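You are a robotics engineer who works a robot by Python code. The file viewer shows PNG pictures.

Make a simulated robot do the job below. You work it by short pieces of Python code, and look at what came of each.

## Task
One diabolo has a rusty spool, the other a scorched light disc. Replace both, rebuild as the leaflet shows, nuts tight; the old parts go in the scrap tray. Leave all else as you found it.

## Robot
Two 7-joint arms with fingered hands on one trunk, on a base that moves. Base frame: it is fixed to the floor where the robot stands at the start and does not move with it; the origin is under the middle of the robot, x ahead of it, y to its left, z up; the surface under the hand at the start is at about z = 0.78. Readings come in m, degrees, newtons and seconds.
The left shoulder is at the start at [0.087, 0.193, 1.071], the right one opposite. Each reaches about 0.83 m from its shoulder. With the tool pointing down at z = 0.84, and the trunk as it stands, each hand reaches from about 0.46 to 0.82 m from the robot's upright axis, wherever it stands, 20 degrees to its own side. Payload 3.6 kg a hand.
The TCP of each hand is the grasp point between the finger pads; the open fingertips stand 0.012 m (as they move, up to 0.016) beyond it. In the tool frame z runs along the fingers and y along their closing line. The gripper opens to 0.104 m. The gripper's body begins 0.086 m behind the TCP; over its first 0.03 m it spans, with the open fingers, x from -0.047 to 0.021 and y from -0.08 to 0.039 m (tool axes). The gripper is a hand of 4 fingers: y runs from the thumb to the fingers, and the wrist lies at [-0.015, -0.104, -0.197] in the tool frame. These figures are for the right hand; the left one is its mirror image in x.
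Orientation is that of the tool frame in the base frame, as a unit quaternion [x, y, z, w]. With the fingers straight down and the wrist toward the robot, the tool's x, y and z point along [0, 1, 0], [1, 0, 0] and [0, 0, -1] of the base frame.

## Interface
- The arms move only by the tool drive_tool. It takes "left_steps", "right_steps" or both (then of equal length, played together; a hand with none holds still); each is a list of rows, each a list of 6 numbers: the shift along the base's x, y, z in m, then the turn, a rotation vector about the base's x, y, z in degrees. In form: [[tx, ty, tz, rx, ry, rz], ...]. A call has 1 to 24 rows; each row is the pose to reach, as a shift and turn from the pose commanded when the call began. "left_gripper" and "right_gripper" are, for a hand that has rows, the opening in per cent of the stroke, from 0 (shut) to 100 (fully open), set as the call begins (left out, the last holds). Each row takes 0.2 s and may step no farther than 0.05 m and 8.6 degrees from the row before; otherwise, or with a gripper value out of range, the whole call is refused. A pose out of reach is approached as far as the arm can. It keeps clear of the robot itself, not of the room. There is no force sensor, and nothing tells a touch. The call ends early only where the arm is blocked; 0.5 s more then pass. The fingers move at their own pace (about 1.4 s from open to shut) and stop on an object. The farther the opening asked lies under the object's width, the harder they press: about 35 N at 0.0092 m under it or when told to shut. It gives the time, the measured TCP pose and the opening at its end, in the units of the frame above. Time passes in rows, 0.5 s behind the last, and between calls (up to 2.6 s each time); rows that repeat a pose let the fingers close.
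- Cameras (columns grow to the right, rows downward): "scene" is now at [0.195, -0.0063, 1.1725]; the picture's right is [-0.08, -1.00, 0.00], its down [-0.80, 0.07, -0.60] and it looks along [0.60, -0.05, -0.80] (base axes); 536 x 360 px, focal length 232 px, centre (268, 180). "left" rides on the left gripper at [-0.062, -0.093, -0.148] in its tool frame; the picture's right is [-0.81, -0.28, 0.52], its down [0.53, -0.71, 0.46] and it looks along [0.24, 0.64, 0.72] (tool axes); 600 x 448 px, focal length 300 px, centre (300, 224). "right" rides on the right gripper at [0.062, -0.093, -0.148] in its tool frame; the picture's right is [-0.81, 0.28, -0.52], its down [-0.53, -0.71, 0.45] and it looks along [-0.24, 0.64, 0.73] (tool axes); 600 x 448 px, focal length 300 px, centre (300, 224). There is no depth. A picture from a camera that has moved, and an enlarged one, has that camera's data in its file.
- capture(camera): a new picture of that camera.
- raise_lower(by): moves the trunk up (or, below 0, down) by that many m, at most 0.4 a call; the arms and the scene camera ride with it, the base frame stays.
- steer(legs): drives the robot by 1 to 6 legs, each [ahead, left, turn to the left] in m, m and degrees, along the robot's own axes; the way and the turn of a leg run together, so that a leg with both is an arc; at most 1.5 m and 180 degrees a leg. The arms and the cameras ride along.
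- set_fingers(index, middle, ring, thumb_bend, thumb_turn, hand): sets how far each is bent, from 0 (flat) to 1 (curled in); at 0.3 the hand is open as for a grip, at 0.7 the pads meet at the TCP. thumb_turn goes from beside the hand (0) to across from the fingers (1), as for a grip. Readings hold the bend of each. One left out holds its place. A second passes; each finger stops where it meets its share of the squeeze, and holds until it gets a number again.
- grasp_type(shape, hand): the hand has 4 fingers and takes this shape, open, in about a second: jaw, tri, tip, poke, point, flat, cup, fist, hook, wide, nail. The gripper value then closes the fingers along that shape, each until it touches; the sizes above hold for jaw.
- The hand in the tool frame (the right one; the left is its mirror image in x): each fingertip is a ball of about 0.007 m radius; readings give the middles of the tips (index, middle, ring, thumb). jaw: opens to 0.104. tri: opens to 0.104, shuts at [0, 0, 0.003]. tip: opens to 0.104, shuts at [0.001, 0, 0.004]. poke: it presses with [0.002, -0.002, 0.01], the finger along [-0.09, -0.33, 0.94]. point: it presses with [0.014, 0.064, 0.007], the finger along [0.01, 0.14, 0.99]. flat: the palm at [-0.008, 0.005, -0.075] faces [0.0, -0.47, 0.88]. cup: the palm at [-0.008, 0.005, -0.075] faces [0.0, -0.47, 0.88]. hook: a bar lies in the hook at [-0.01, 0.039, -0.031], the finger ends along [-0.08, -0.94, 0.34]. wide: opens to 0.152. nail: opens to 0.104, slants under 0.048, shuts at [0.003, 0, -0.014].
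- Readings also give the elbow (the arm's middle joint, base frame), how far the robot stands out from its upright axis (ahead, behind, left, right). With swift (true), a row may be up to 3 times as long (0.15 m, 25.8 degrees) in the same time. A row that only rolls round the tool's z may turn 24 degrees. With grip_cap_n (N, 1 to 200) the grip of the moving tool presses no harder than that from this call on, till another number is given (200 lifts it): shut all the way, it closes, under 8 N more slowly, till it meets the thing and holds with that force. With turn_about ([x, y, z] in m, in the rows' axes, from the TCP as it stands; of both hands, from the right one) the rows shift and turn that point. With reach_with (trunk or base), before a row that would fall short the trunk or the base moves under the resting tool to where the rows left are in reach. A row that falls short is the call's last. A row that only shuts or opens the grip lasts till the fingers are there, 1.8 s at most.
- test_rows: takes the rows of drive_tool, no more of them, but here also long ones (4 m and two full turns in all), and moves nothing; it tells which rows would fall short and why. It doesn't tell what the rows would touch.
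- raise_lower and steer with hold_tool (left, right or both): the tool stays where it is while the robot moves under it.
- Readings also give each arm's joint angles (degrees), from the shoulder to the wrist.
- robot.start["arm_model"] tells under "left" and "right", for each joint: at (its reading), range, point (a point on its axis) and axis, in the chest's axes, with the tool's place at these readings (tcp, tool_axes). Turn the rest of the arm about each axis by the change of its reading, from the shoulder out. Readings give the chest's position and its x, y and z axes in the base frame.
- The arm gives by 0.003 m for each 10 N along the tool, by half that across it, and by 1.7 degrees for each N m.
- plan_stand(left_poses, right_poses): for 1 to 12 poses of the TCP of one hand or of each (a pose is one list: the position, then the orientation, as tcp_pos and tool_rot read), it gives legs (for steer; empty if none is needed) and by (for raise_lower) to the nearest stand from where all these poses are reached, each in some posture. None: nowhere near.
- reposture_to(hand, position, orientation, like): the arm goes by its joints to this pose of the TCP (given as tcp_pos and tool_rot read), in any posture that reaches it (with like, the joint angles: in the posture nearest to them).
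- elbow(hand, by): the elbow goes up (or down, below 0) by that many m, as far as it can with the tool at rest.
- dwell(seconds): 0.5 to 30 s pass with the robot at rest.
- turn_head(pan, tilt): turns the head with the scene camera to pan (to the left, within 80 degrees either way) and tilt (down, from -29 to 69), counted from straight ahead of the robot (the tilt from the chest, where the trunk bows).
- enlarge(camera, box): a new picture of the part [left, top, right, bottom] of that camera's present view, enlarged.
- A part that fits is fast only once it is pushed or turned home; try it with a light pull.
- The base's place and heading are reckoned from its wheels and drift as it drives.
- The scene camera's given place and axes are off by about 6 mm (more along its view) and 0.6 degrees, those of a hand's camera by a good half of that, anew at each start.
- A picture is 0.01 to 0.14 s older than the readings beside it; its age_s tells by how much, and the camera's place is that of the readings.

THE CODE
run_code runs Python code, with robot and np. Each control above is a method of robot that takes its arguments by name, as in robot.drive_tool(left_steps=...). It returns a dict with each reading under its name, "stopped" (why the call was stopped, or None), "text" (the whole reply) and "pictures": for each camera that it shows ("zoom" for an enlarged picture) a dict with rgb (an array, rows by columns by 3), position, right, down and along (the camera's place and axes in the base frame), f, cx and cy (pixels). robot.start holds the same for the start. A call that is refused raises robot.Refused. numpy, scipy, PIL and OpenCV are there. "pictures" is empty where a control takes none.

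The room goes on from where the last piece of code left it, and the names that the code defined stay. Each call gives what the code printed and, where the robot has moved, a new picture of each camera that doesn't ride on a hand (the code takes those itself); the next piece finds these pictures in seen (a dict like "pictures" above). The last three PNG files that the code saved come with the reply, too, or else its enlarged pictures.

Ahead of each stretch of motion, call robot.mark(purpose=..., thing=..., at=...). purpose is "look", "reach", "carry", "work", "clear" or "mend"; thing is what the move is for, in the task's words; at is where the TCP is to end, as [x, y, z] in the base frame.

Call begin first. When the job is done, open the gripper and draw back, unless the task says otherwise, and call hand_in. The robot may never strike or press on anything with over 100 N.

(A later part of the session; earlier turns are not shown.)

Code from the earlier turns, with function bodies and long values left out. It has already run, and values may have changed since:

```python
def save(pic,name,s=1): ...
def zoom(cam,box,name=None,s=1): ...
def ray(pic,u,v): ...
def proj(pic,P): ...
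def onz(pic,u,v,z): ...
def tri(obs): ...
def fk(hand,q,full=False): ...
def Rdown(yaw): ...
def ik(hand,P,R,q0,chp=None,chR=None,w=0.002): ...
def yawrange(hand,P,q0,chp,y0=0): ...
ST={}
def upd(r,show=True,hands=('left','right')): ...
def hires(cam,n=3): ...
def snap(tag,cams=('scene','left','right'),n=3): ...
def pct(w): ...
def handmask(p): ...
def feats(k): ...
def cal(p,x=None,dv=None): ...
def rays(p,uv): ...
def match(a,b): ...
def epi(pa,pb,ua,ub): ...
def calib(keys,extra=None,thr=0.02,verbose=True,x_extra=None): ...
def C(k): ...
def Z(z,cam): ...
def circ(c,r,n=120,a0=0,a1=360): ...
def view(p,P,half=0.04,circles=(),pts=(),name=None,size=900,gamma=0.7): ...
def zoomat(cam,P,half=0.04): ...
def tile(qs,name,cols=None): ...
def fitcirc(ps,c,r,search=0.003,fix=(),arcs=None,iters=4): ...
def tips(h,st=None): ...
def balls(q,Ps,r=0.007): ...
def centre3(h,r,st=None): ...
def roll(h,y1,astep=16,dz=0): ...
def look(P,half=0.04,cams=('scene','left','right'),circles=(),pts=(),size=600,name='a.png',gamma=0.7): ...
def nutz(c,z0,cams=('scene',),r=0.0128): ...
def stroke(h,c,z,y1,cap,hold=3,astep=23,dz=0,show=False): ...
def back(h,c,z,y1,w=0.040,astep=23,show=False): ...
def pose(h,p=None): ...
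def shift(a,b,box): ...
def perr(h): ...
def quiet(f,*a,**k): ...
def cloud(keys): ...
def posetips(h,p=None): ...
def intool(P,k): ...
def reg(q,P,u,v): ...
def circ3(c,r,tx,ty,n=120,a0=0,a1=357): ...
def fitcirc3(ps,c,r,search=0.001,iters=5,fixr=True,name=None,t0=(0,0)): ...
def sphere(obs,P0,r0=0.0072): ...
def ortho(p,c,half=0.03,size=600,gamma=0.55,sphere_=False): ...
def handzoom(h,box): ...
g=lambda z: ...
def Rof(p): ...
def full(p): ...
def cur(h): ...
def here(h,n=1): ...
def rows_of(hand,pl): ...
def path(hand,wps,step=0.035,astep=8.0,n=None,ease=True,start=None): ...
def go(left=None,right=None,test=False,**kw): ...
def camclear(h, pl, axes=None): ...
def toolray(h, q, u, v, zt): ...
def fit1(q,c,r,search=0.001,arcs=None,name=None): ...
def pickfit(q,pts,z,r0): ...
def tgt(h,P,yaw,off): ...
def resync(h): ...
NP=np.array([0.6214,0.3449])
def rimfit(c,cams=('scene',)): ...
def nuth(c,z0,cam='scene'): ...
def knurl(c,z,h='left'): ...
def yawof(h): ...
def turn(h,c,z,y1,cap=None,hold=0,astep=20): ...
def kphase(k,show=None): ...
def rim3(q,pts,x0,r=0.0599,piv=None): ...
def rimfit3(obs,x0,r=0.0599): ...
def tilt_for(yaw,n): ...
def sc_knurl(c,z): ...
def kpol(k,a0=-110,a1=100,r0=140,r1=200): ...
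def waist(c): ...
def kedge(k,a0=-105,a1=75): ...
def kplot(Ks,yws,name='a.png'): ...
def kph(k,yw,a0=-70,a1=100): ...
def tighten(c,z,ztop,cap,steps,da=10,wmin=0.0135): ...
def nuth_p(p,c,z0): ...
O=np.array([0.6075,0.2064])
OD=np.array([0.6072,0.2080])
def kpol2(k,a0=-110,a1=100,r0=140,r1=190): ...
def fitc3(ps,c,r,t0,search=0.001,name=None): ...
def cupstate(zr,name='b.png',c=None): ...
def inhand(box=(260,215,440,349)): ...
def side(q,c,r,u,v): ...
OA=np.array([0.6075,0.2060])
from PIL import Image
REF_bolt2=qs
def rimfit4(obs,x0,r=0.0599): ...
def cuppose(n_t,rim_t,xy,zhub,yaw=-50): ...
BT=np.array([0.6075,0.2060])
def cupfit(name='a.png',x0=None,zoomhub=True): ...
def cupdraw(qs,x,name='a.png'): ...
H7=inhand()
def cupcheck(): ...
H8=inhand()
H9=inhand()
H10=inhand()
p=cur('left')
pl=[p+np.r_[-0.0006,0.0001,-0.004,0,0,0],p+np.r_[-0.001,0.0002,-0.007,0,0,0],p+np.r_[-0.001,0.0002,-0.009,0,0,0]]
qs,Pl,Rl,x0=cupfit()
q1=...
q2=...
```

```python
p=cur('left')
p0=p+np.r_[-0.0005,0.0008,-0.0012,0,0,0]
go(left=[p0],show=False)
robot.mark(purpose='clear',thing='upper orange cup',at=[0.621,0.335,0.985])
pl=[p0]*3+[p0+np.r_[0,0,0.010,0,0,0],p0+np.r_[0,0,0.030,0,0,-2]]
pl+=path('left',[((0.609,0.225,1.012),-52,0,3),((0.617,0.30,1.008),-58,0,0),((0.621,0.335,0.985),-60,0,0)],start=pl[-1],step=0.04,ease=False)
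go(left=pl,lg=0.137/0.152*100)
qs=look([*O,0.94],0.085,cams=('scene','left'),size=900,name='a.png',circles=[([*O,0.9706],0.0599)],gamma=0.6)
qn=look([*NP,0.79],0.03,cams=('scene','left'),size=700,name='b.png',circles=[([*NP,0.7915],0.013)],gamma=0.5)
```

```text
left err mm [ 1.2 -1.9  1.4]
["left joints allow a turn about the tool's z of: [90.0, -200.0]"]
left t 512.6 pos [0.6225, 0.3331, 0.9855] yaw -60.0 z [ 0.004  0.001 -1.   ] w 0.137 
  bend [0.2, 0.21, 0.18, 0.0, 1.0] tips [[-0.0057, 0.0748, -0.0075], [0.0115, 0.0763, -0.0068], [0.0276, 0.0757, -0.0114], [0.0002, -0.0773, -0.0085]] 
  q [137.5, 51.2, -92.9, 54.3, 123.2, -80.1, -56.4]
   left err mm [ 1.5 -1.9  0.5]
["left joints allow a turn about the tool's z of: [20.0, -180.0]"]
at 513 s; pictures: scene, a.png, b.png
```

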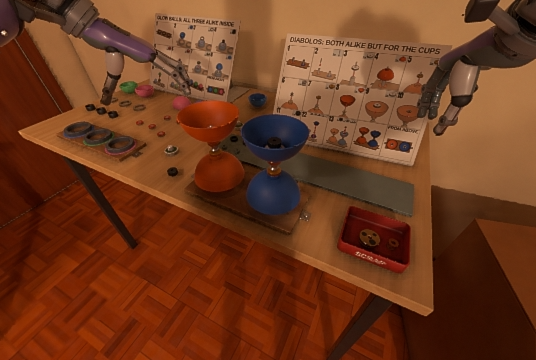

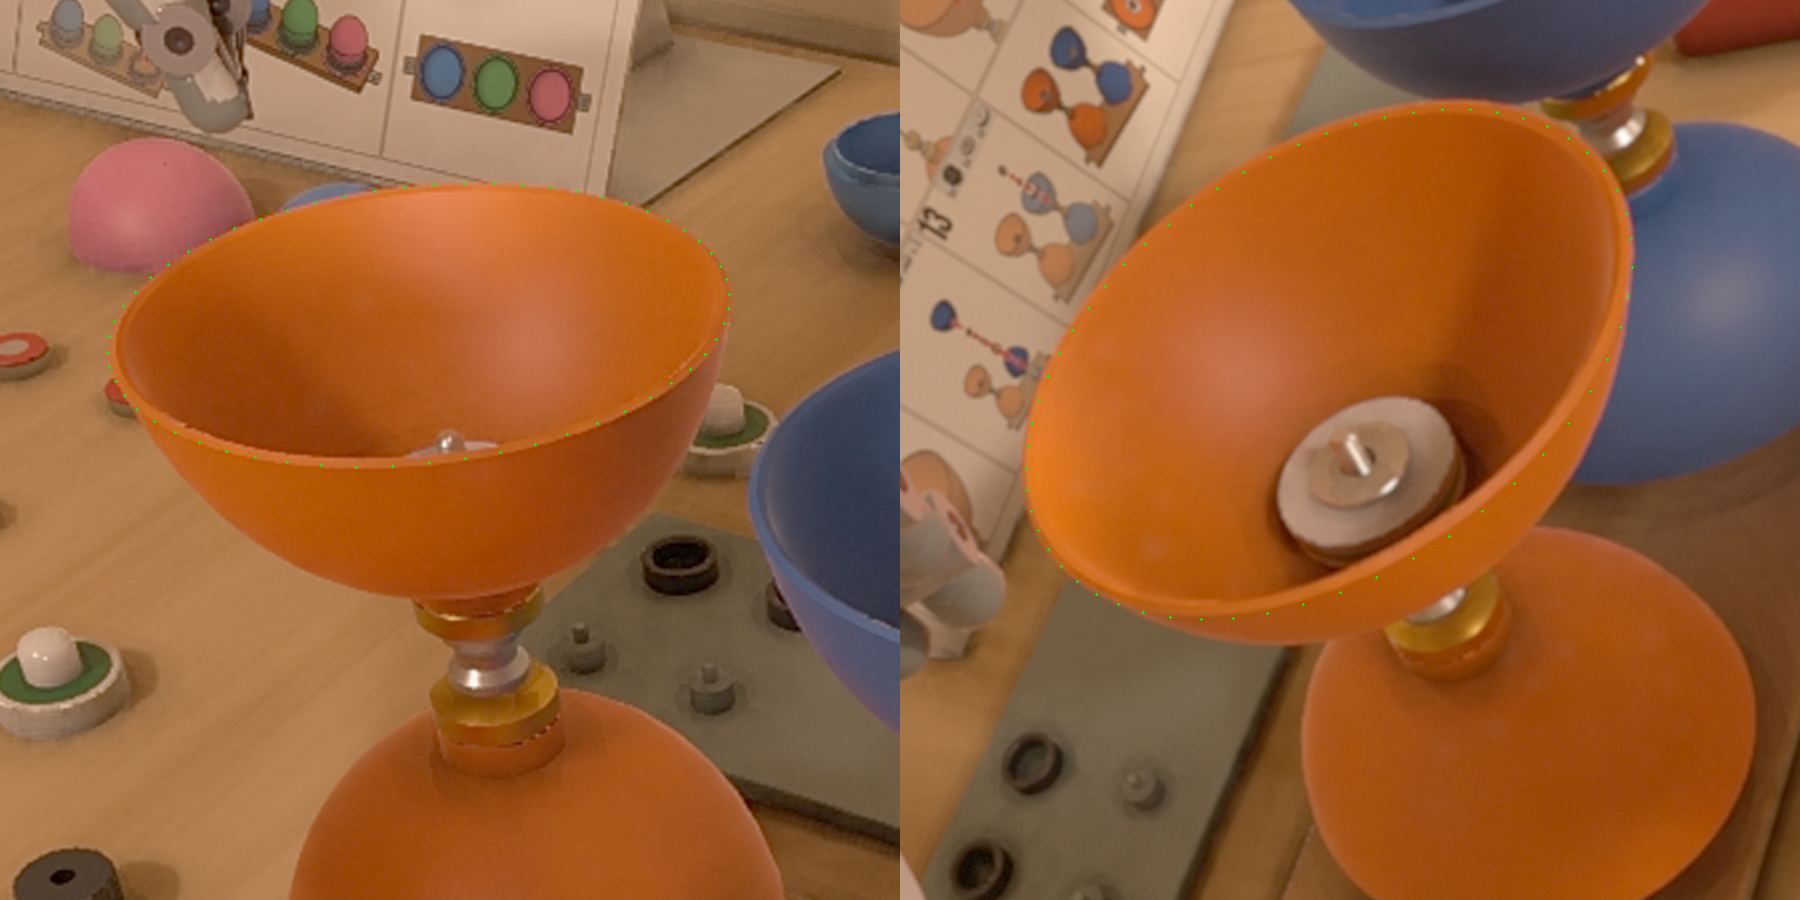

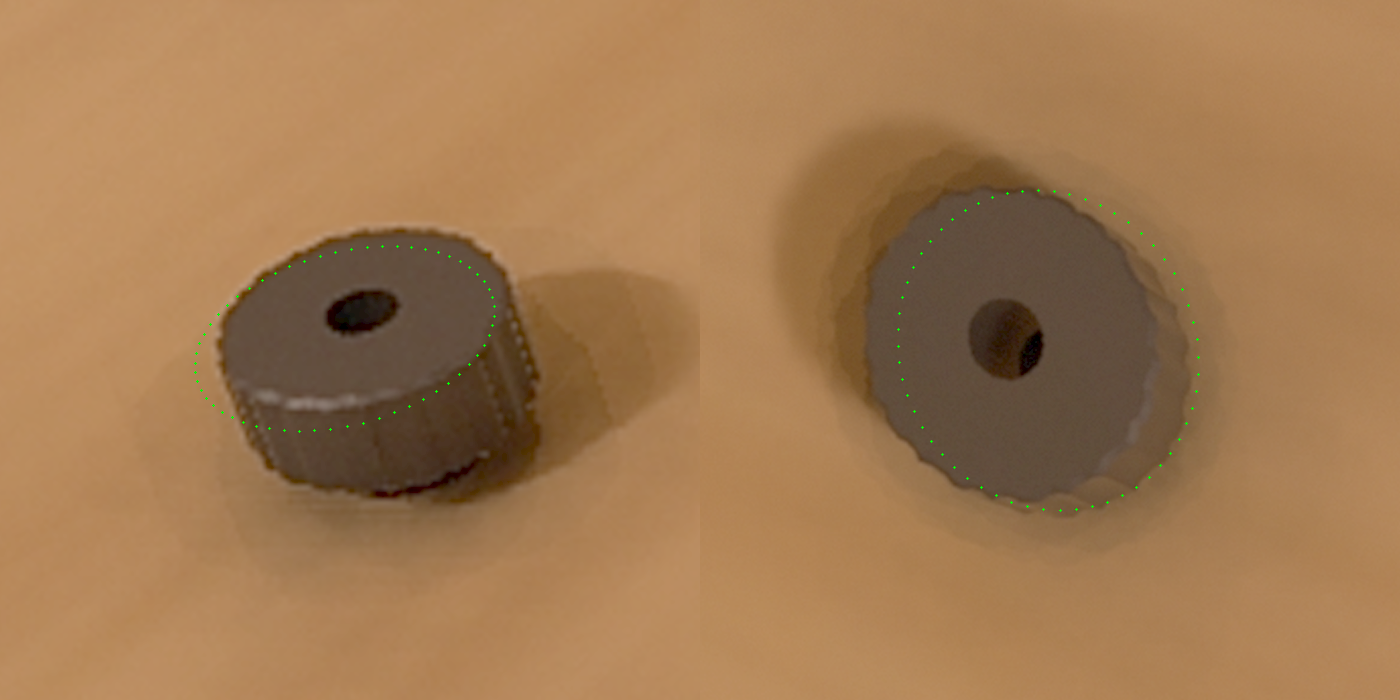

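```python
N,e=tri([(qn[0],362,311),(qn[1],305,339)]);print(N,e,onz(qn[0],362,311,0.7915),onz(qn[1],305,339,0.7915),onz(qn[0],362,311,0.793),onz(qn[1],305,339,0.793))
pl=path('left',[((N[0],N[1],0.93),-60),((N[0],N[1],0.825),-60)],step=0.04)
go(left=pl+[np.r_[N[:2],0.7905,-60]],test=True)
```

```text
[0.6247 0.3447 0.792 ] [0.0001, 0.0001] [0.6251 0.3452 0.7915] [0.6249 0.3446 0.7915] [0.6235 0.3439 0.793 ] [0.6244 0.3448 0.793 ]
every row is in reach
left fingertips at the last pose, as now bent (base frame): [[0.657, 0.275, 0.799], [0.672, 0.283, 0.798], [0.687, 0.291, 0.802], [0.586, 0.41, 0.799]]
at 513 s; pictures: scene
```

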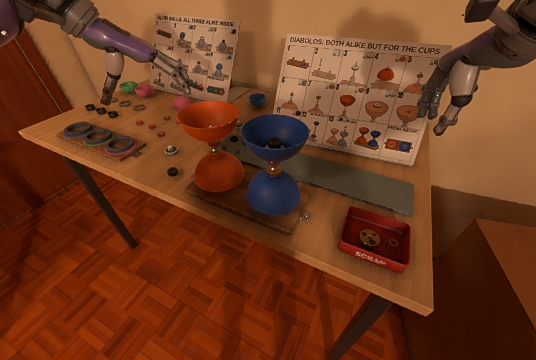

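```python
robot.mark(purpose='reach',thing='orange diabolo nut',at=[0.6247,0.3447,0.791])
upd(robot.grasp_type(shape='tri',hand='left'),show=False)
c=np.array([0.6245,0.3452])
pl=path('left',[((*c,0.95),-60),((*c,0.815),-60)],step=0.035)
go(left=pl,lg=pct(0.042))
print(perr('left'),posetips('left'))
qn=look([*N[:2],0.795],0.04,cams=('scene','left'),size=700,name='b.png',circles=[(N,0.013)],gamma=0.5)
```

```text
left t 515.2 pos [0.6235, 0.3445, 0.8149] yaw -60.0 z [ 0.001 -0.002 -1.   ] w 0.0424 
  bend [0.55, 0.55, 0.96, 0.52, 1.0] tips [[-0.0097, 0.0266, 0.0038], [0.0086, 0.0277, 0.0034], [0.0251, -0.007, -0.0561], [0.0004, -0.0292, 0.0029]] 
  q [119.4, 52.2, -95.0, 54.0, 127.6, -64.2, -69.0]
   left err mm [-1.  -0.7 -0.1]
["left joints allow a turn about the tool's z of: [20.0, -190.0]"]
(array([-0.3,  0.6, -1. ]), array([ 0.0002, -0.0012, -1.    ])) [[0.6291 0.3179 0.8102]
 [0.6455 0.3261 0.8106]
 [0.6424 0.3645 0.87  ]
 [0.6099 0.3712 0.811 ]]
at 515 s; pictures: scene, b.png
```

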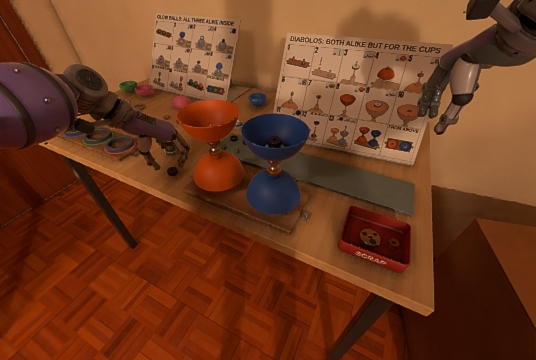

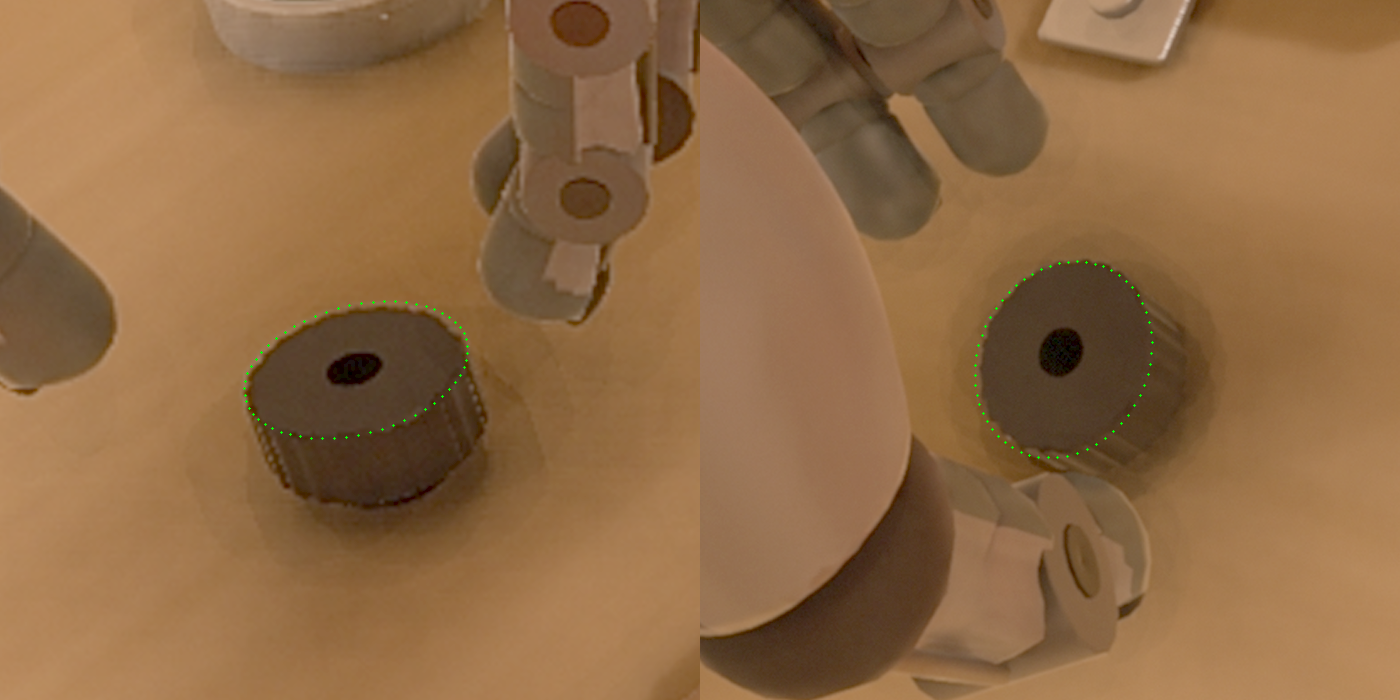

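```python
c=np.array([0.6248,0.3446])
go(left=[np.r_[c,z,-60] for z in(0.803,0.794,0.791)],show=False)
print(perr('left'))
go(left=[cur('left')]*3,lg=0,cap=10)
print(perr('left'))
qn=look([*N[:2],0.79],0.035,cams=('scene','left'),size=700,name='b.png',circles=[(N,0.013)],gamma=0.5)
```

```text
left err mm [ 1.8 -0.5  1. ]
["left joints allow a turn about the tool's z of: [20.0, -40.0]"]
(array([1.1, 0.4, 1.2]), array([ 0.0019,  0.0007, -1.    ]))
left t 517.3 pos [0.6249, 0.3445, 0.7932] yaw -60.0 z [ 0.002  0.001 -1.   ] w 0.0176 
  bend [0.64, 0.64, 0.95, 0.61, 1.0] tips [[-0.0085, 0.0149, 0.0039], [0.0089, 0.014, 0.0038], [0.0249, -0.0063, -0.0553], [-0.0003, -0.0221, 0.004]] 
  q [116.4, 51.1, -94.1, 52.2, 127.7, -62.8, -70.9]
   left err mm [ 0.1 -0.1  2.2]
["left joints allow a turn about the tool's z of: [20.0, -40.0]"]
(array([ 0.7, -0.3,  2.1]), array([ 0.0001, -0.    , -1.    ]))
at 517 s; pictures: scene, b.png
```

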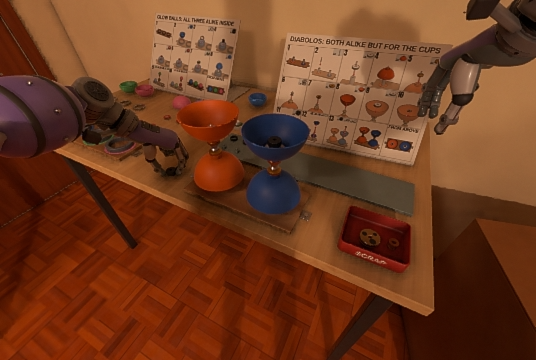

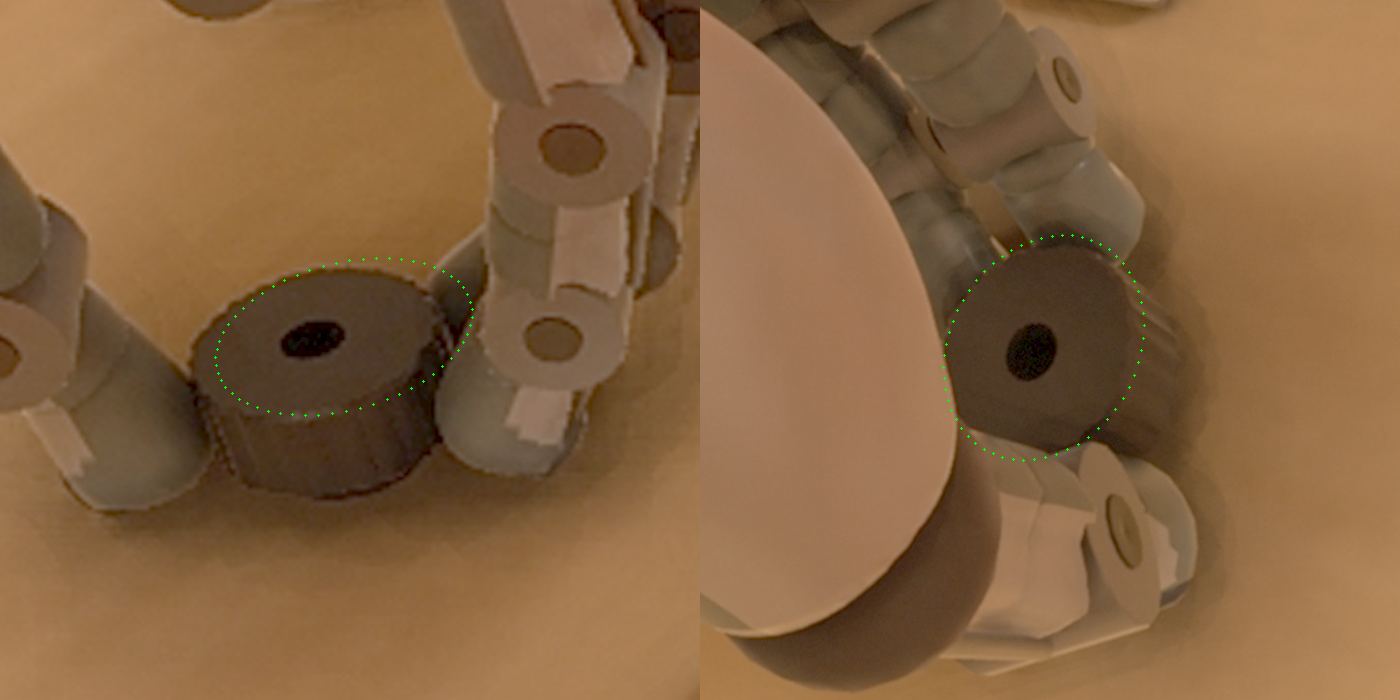

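```python
Pl,Rl=pose('left')
Nn,e=tri([(qn[0],313,339),(qn[1],331,352)]);off=Rl.T@(Nn-Pl);print(Nn,e,off)
YN=105
Pt=tgt('left',[*BT,0.9665],YN,off);print(Pt)
p0=np.r_[c,0.80,-60]
pl=[p0]+path('left',[((*c,0.87),-45),((0.622,0.335,0.95),-5),((0.617,0.295,1.003),40),((Pt[0],Pt[1]+0.008,1.003),88),((Pt[0],Pt[1]+0.001,0.975),YN)],start=p0,step=0.035,astep=8.2)+[np.r_[Pt[:2],0.968,YN]]
print(len(pl),camclear('left',pl))
go(left=pl[:24],test=True)
go(left=[pl[8],pl[14],pl[-1],np.r_[OD,0.953,YN],np.r_[OD,0.953,0],np.r_[OD,0.953,-112],np.r_[OD,0.95,0],np.r_[OD,0.95,126],np.r_[OD,0.95,10]],test=True)
```

```text
[0.6234 0.3467 0.7936] [0.0011, 0.0011] [-0.0006 -0.0031 -0.0005]
[0.6061 0.2088 0.966 ]
24 0.087
every row is in reach
left fingertips at the last pose, as now bent (base frame): [[0.611, 0.223, 0.965], [0.594, 0.218, 0.965], [0.584, 0.194, 1.024], [0.612, 0.186, 0.965]]
every row is in reach
left fingertips at the last pose, as now bent (base frame): [[0.623, 0.2, 0.947], [0.619, 0.218, 0.947], [0.596, 0.23, 1.006], [0.586, 0.203, 0.947]]
at 517 s; pictures: scene
```

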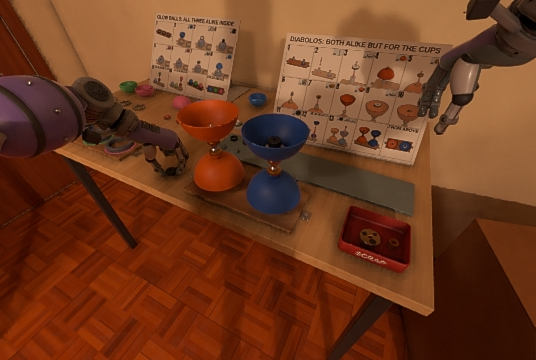

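```python
robot.mark(purpose='carry',thing='orange diabolo nut',at=[float(Pt[0]),float(Pt[1]),0.953])
go(left=pl)
print(perr('left'))
qs=look([*BT,0.953],0.03,cams=('scene','left'),size=800,name='a.png',gamma=0.5,circles=[([*BT,0.944],0.003),([*BT,0.9685],0.013),([*BT,0.933],0.011)])
```

```text
left t 522.6 pos [0.6071, 0.2072, 0.9694] yaw 104.8 z [-0.002 -0.002 -1.   ] w 0.0179 
  bend [0.65, 0.65, 1.0, 0.61, 1.0] tips [[-0.0085, 0.0149, 0.0039], [0.0086, 0.0133, 0.0027], [0.0252, -0.0045, -0.0651], [-0.0007, -0.02, 0.0037]] 
  q [146.5, 16.4, -117.9, 60.3, 95.7, -112.6, 138.2]
   left err mm [ 1.  -1.6  1.4]
["left joints allow a turn about the tool's z of: [220.0, -20.0]"]
(array([1.4, 1.1, 1.3]), array([-0.0011, -0.0015, -1.    ]))
at 523 s; pictures: scene, a.png
```

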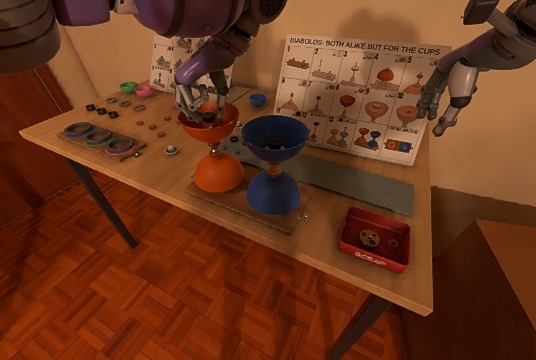

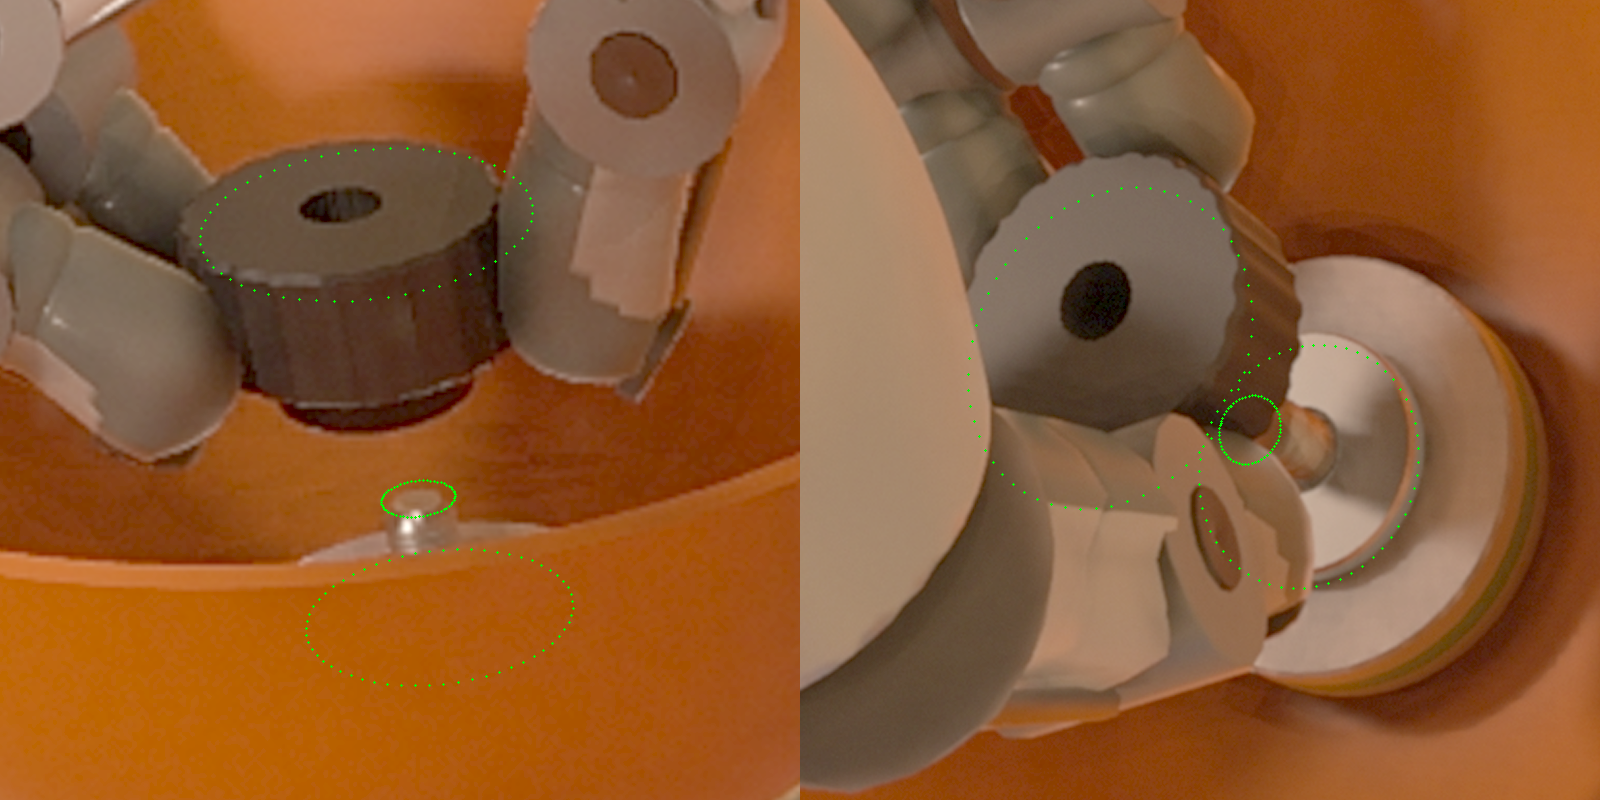

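```python
H,e=tri([(qs[0],340,205),(qs[1],295,300)]);print('hole',H,e)
print(fitcirc3(qs,H,0.0032,search=0.0006,fixr=False))
print(fitcirc3(qs,H,0.0126,search=0.001,fixr=False,name='b.png'))
for k,(u,v),lab in((0,(419,500),'tip'),(0,(340,205),'hole'),(0,(377,397),'collar'),(1,(505,450),'washer hole'),(1,(295,300),'hole')):
    o,d=ray(qs[k],u,v);n=np.array([-d[1],d[0]]);n/=np.linalg.norm(n)
    print(k,lab,'normal',n.round(2),'vs BT',round(1e3*(o[:2]-BT)@n,2))
print(onz(qs[1],505,450,0.933),onz(qs[0],419,500,0.9438))
```

```text
hole [0.6078 0.2086 0.97  ] [0.0005, 0.0005]
(array([0.6076, 0.2091, 0.9699]), array([ 0.6, -0.3]), np.float64(0.0032), 0.05)
(array([0.6071, 0.2085, 0.9698]), array([-2.9, -0.4]), np.float64(0.0133), 0.11)
0 tip normal [-0.42  0.91] vs BT -0.03
0 hole normal [-0.43  0.9 ] vs BT 1.82
0 collar normal [-0.43  0.9 ] vs BT 1.76
1 washer hole normal [-0.65 -0.76] vs BT -0.98
1 hole normal [-0.66 -0.75] vs BT -2.44
[0.6075 0.2073 0.933 ] [0.6077 0.206  0.9438]
at 523 s; pictures: b.png
```

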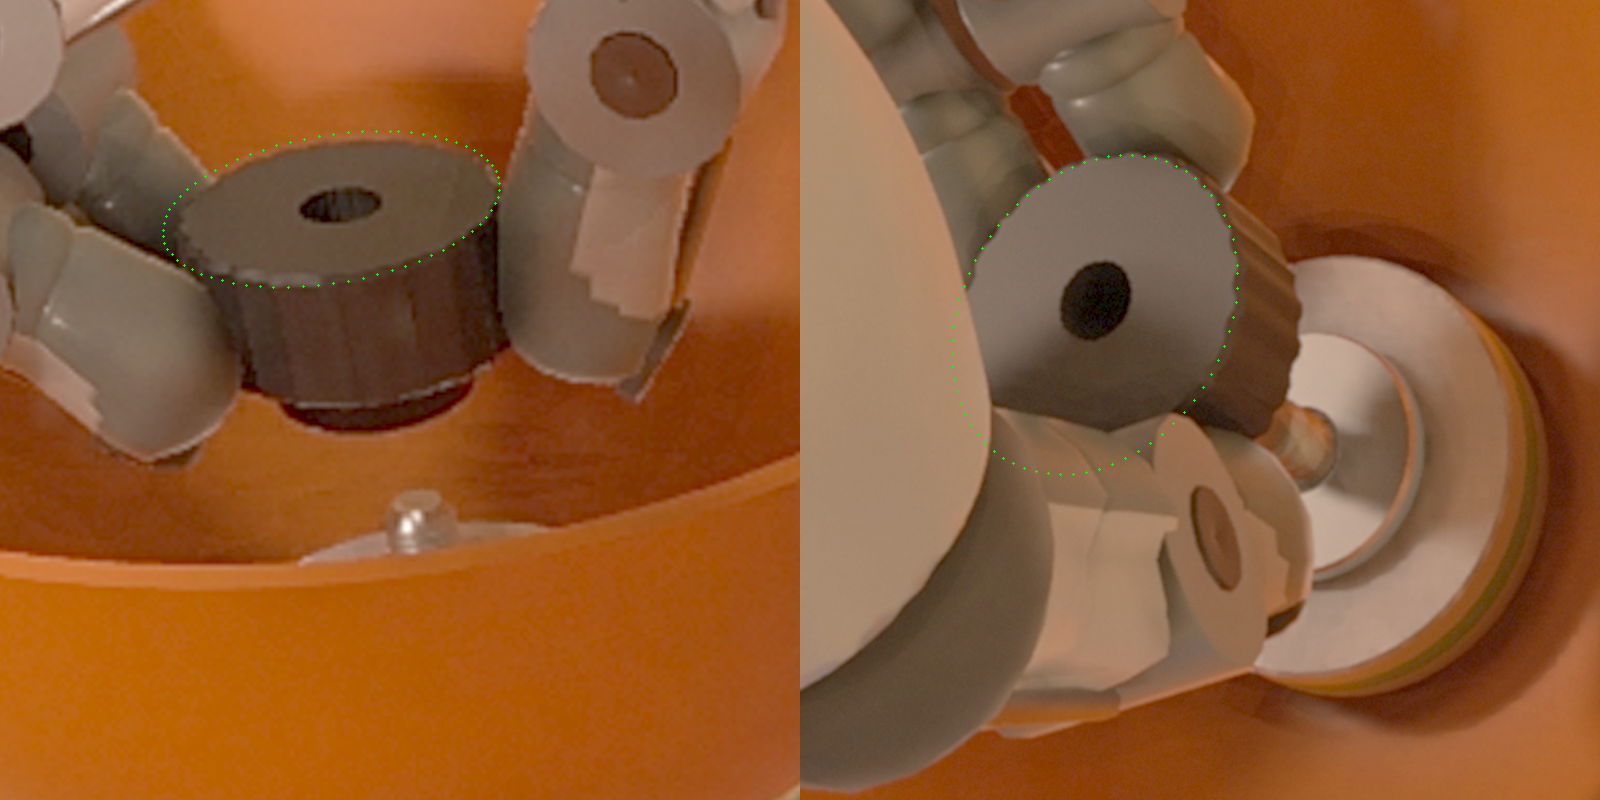

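```python
c=np.array([Pt[0],Pt[1]-0.002])
go(left=[np.r_[c,0.9645,YN],np.r_[c,0.962,YN]],show=False);print(perr('left'))
qs=look([*BT,0.953],0.03,cams=('scene','left'),size=800,name='a.png',gamma=0.5,circles=[([*BT,0.944],0.003)])
Hc,t_,r_,e_=fitcirc3(qs,[0.6075,0.2068,0.9635],0.0032,search=0.0012,fixr=True,name='b.png');print(Hc,t_,e_)
for k in(0,1):
    u,v=proj(qs[k],Hc);o,d=ray(qs[k],u,v);n=np.array([-d[1],d[0]]);n/=np.linalg.norm(n);print(k,(u,v),n.round(2),round(1e3*(o[:2]-BT)@n,2))
```

```text
["left joints allow a turn about the tool's z of: [220.0, -20.0]"]
(array([ 0.6, -0.8, -0.3]), array([-0.0008, -0.003 , -1.    ]))
[0.6079 0.2055 0.9633] [-2.6  4.7] 0.08
0 (np.float64(386.0862121891603), np.float64(281.67584230745433)) [-0.42  0.91] -0.62
1 (np.float64(342.0346898201346), np.float64(365.04090182889877)) [-0.66 -0.75] 0.11
at 523 s; pictures: scene, a.png, b.png
```

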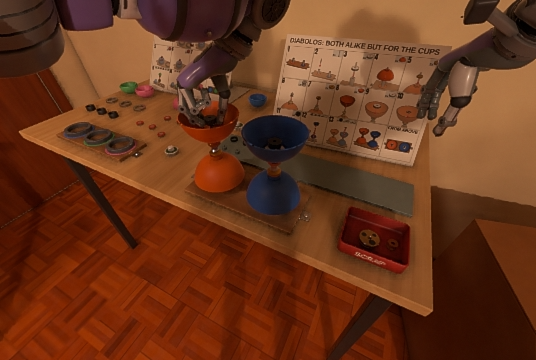

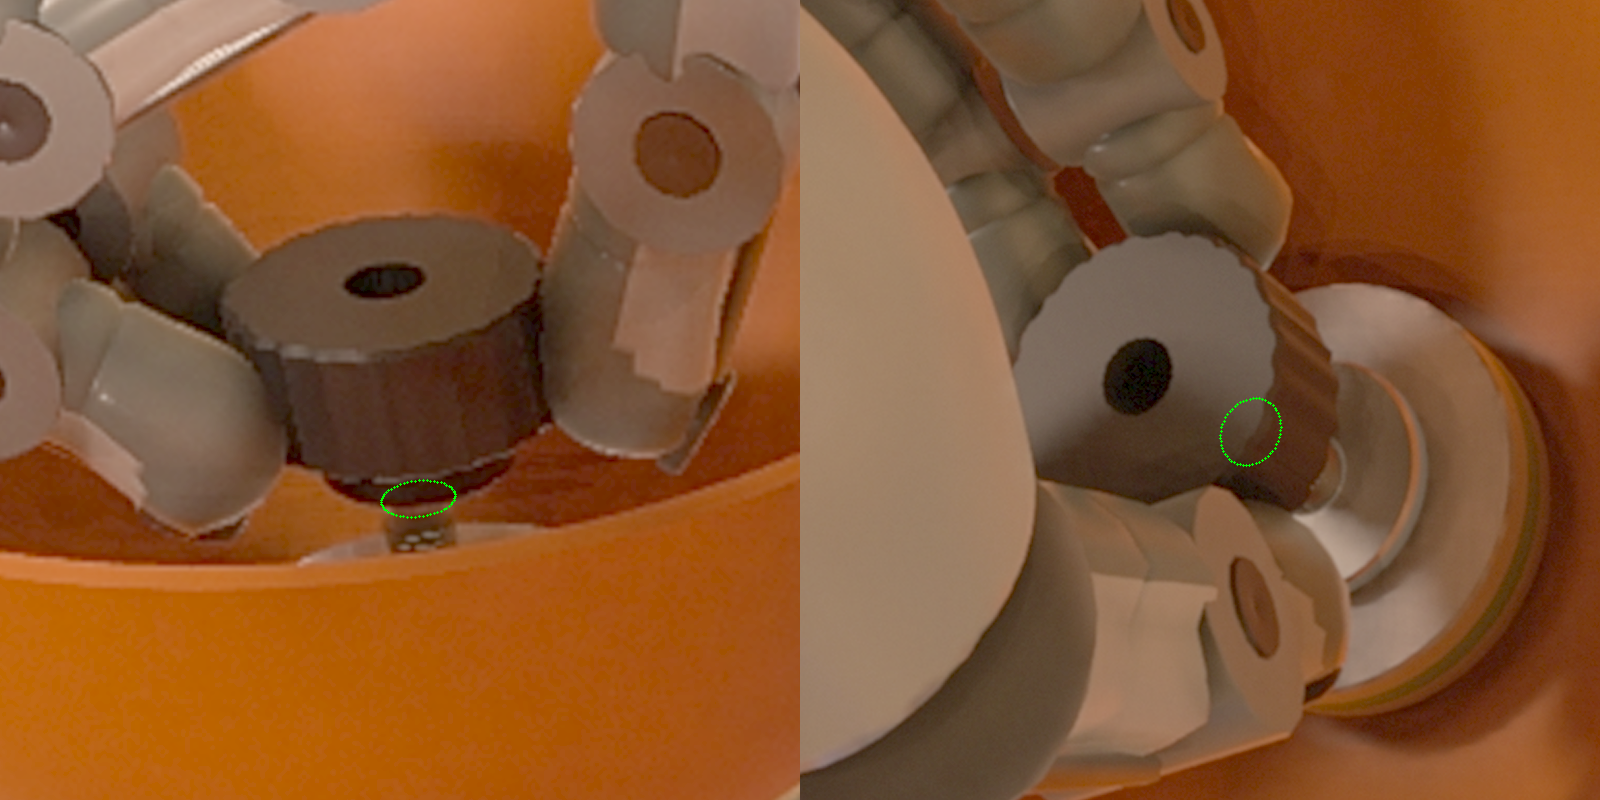

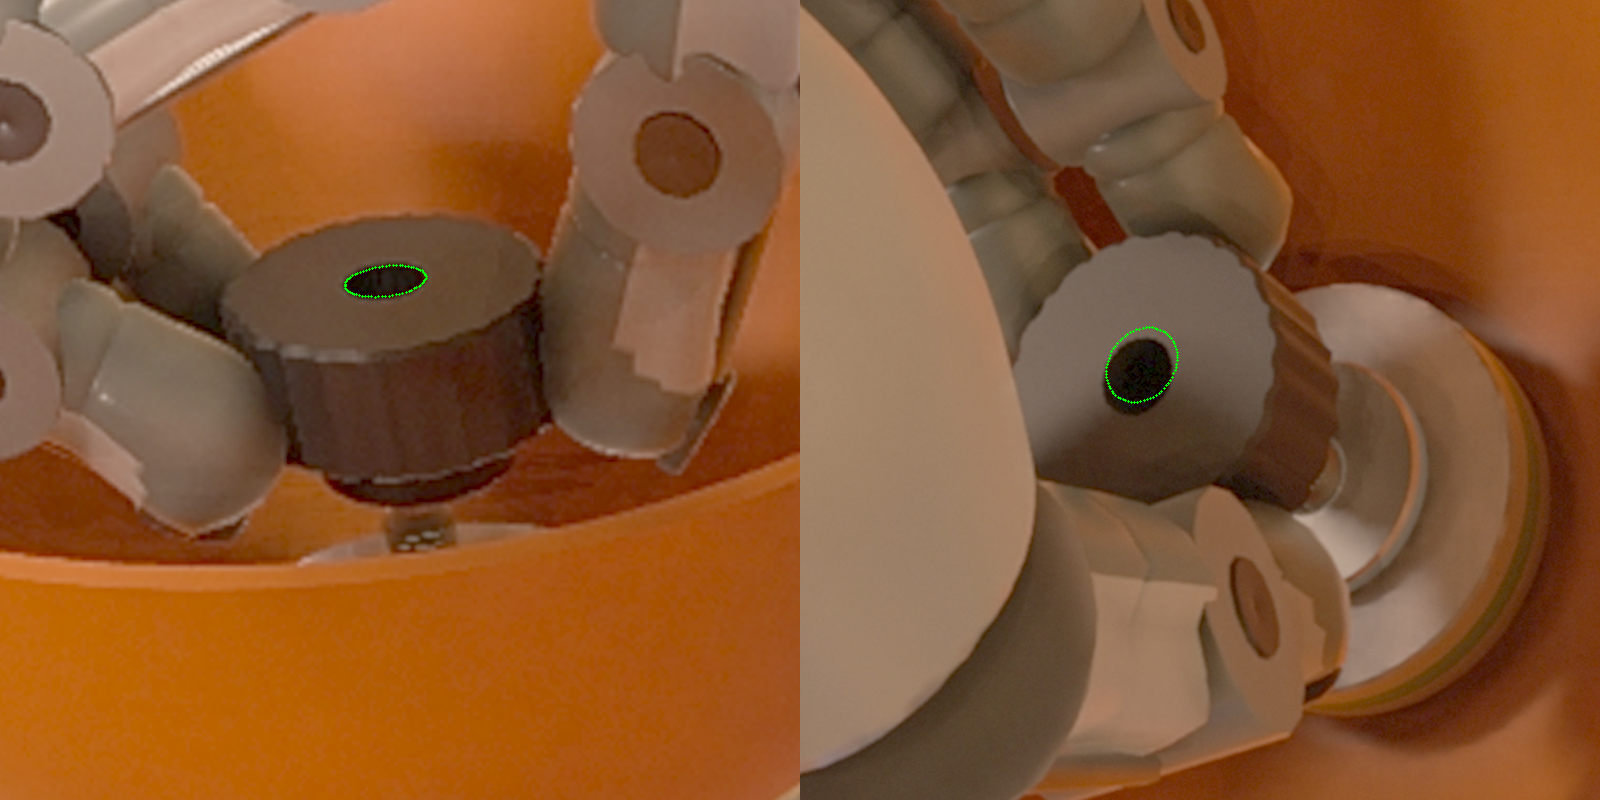

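```python
c=c+np.array([0.0002,0.0005])
go(left=[np.r_[c,z,YN] for z in(0.9595,0.957,0.9545,0.9525)],show=False);print(perr('left'),ST['left_gripper_width'],ST['left_fingertips'])
qs=look([*BT,0.953],0.03,cams=('scene','left'),size=800,name='a.png',gamma=0.5,circles=[([*BT,0.954],0.013)])
print(nuth(O,0.954))
```

```text
["left joints allow a turn about the tool's z of: [220.0, -30.0]"]
(array([ 0.8, -0.3, -0.3]), array([ 0.0001, -0.0017, -1.0001])) 0.0179 [[-0.0085, 0.0149, 0.0039], [0.0086, 0.0133, 0.0027], [0.0252, -0.0045, -0.0651], [-0.0007, -0.02, 0.0037]]
('rim', array([0.6097, 0.206 ]), 'nut', array([0.609 , 0.2069, 0.9528]), 2227)
at 524 s; pictures: scene, a.png
```

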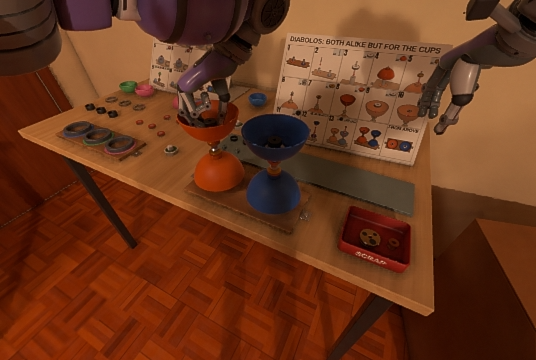

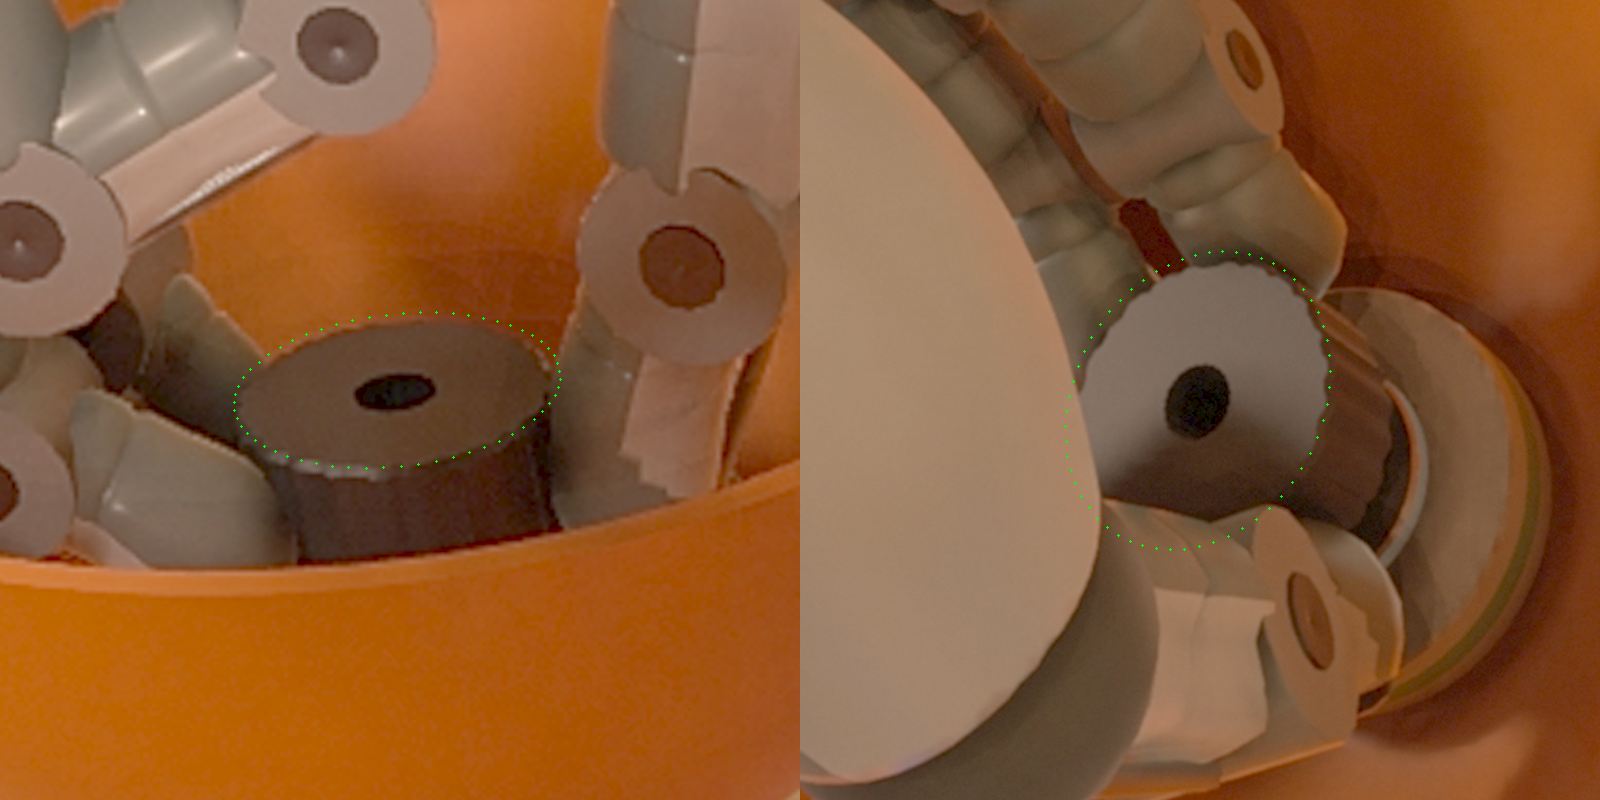

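```python
robot.mark(purpose='work',thing='orange diabolo nut',at=[0.6072,0.2078,0.9485])
c1=np.array([0.6070,0.2078])
quiet(stroke,'left',c1,0.9522,-112,cap=12,hold=1,dz=-0.0007)
print(nuth(O,0.953))
qs=look([*BT,0.95],0.075,cams=('scene',),size=800,name='a.png',gamma=0.5,circles=[([*O,0.9706],0.0599),([*BT,0.953],0.013)])
```

```text
stroke 527.3 [0.6069, 0.2056, 0.9523] 0.0178 [-0.0085, 0.0149, 0.0039] [0.0087, 0.0126, 0.0028] [-0.0008, -0.019, 0.0026] [127.0, -104.0, -96.2]
('rim', array([0.6068, 0.2073]), 'nut', array([0.6058, 0.2094, 0.9535]), 2025)
at 527 s; pictures: scene, a.png
```

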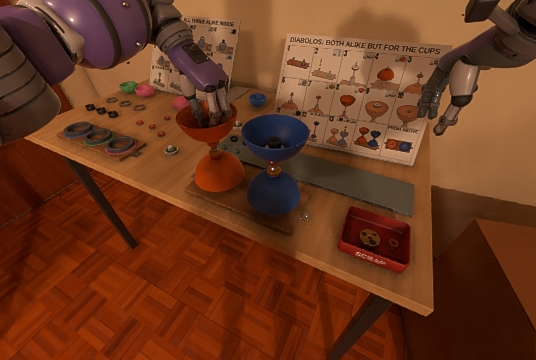

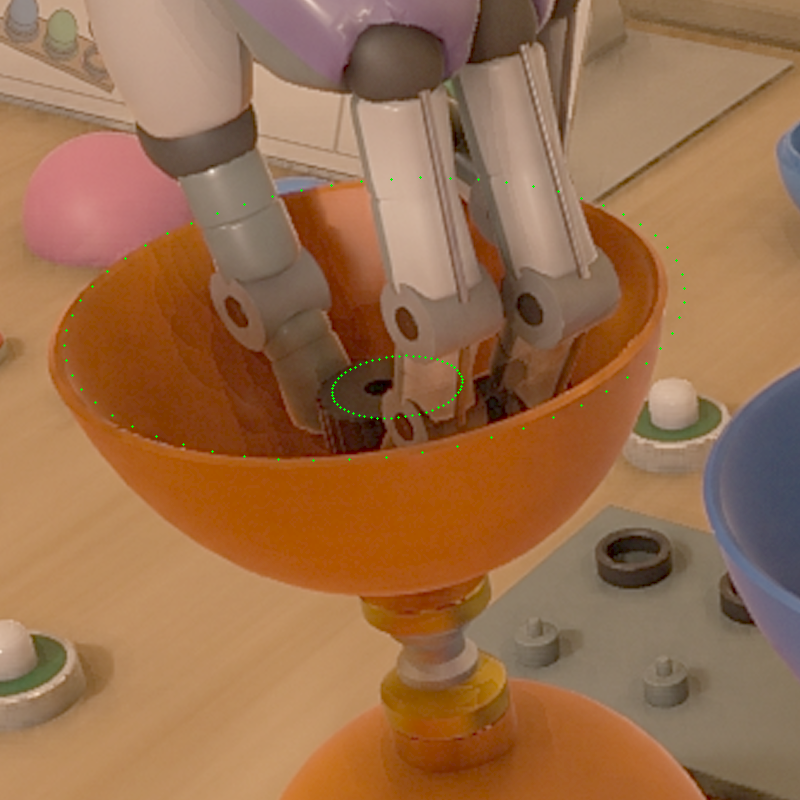

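```python
quiet(back,'left',np.array(OD),0.9507,126)
print(perr('left'),nuth(O,0.953))
qs=look([*BT,0.95],0.075,cams=('scene','left'),size=800,name='a.png',gamma=0.5,circles=[([*O,0.9706],0.0599),([*BT,0.953],0.013)])
```

```text
(array([ 2.6, -0.8,  0.2]), array([-0.0007, -0.001 , -1.    ])) ('rim', array([0.6096, 0.2075]), 'nut', array([0.6091, 0.2078, 0.9523]), 2165)
at 532 s; pictures: scene, a.png
```

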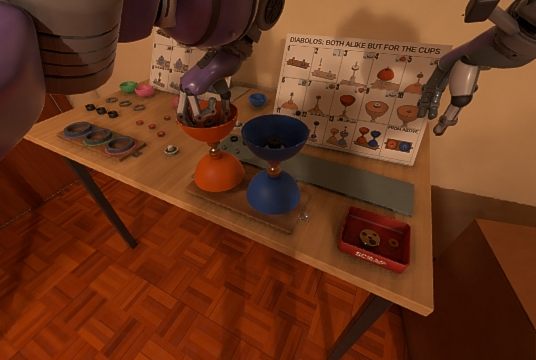

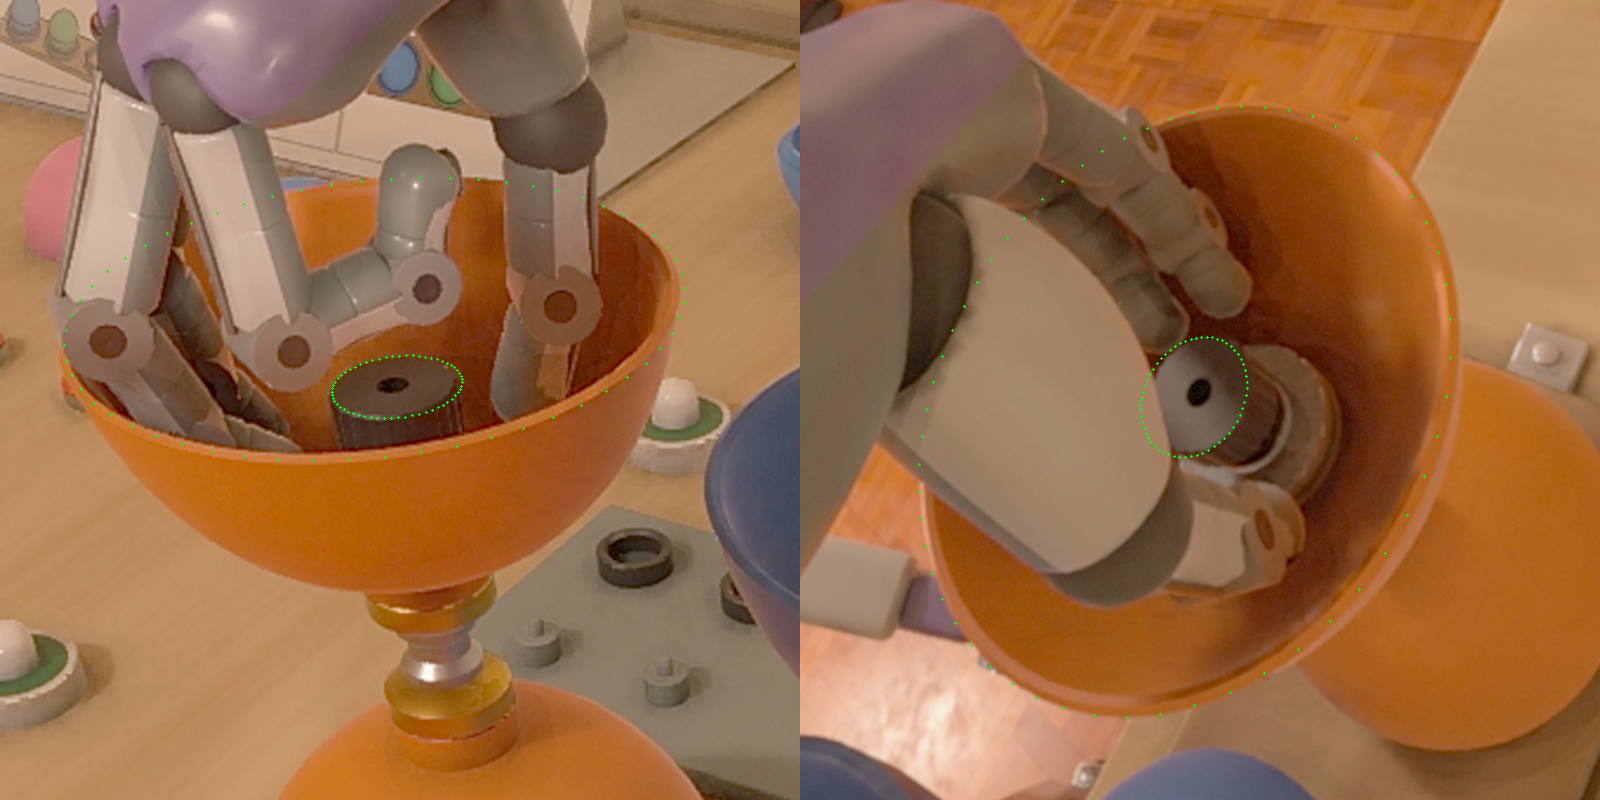

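```python
z=0.9507
for i in range(2):
    quiet(stroke,'left',np.array(OD),z,-112,cap=12,dz=-0.0006)
    if ST['left_gripper_width']<0.0135: print('narrow');break
    z-=0.00065
    quiet(back,'left',np.array(OD),z,126)
    print(perr('left')[0],nuth(O,0.952))
qs=look([*BT,0.95],0.075,cams=('scene','left'),size=800,name='a.png',gamma=0.5,circles=[([*O,0.9706],0.0599),([*BT,0.9517],0.013)])
```

```text
stroke 536.5 [0.6061, 0.2054, 0.9508] 0.0154 [-0.0092, 0.0146, 0.0045] [0.009, 0.0141, 0.0047] [0.0018, -0.0185, 0.0029] [128.9, -103.9, -96.5]
[ 2.1  1.1 -1. ] ('rim', array([0.6082, 0.2095]), 'nut', array([0.6083, 0.2087, 0.9517]), 2186)
stroke 545.0 [0.608, 0.2061, 0.9503] 0.0177 [-0.009, 0.0156, 0.0042] [0.0092, 0.0157, 0.0038] [-0.0004, -0.0173, 0.0033] [127.4, -103.7, -96.3]
[ 1.4 -1.1 -0. ] ('rim', array([0.6091, 0.2084]), 'nut', array([0.6088, 0.2082, 0.9509]), 2187)
at 549 s; pictures: scene, a.png
```

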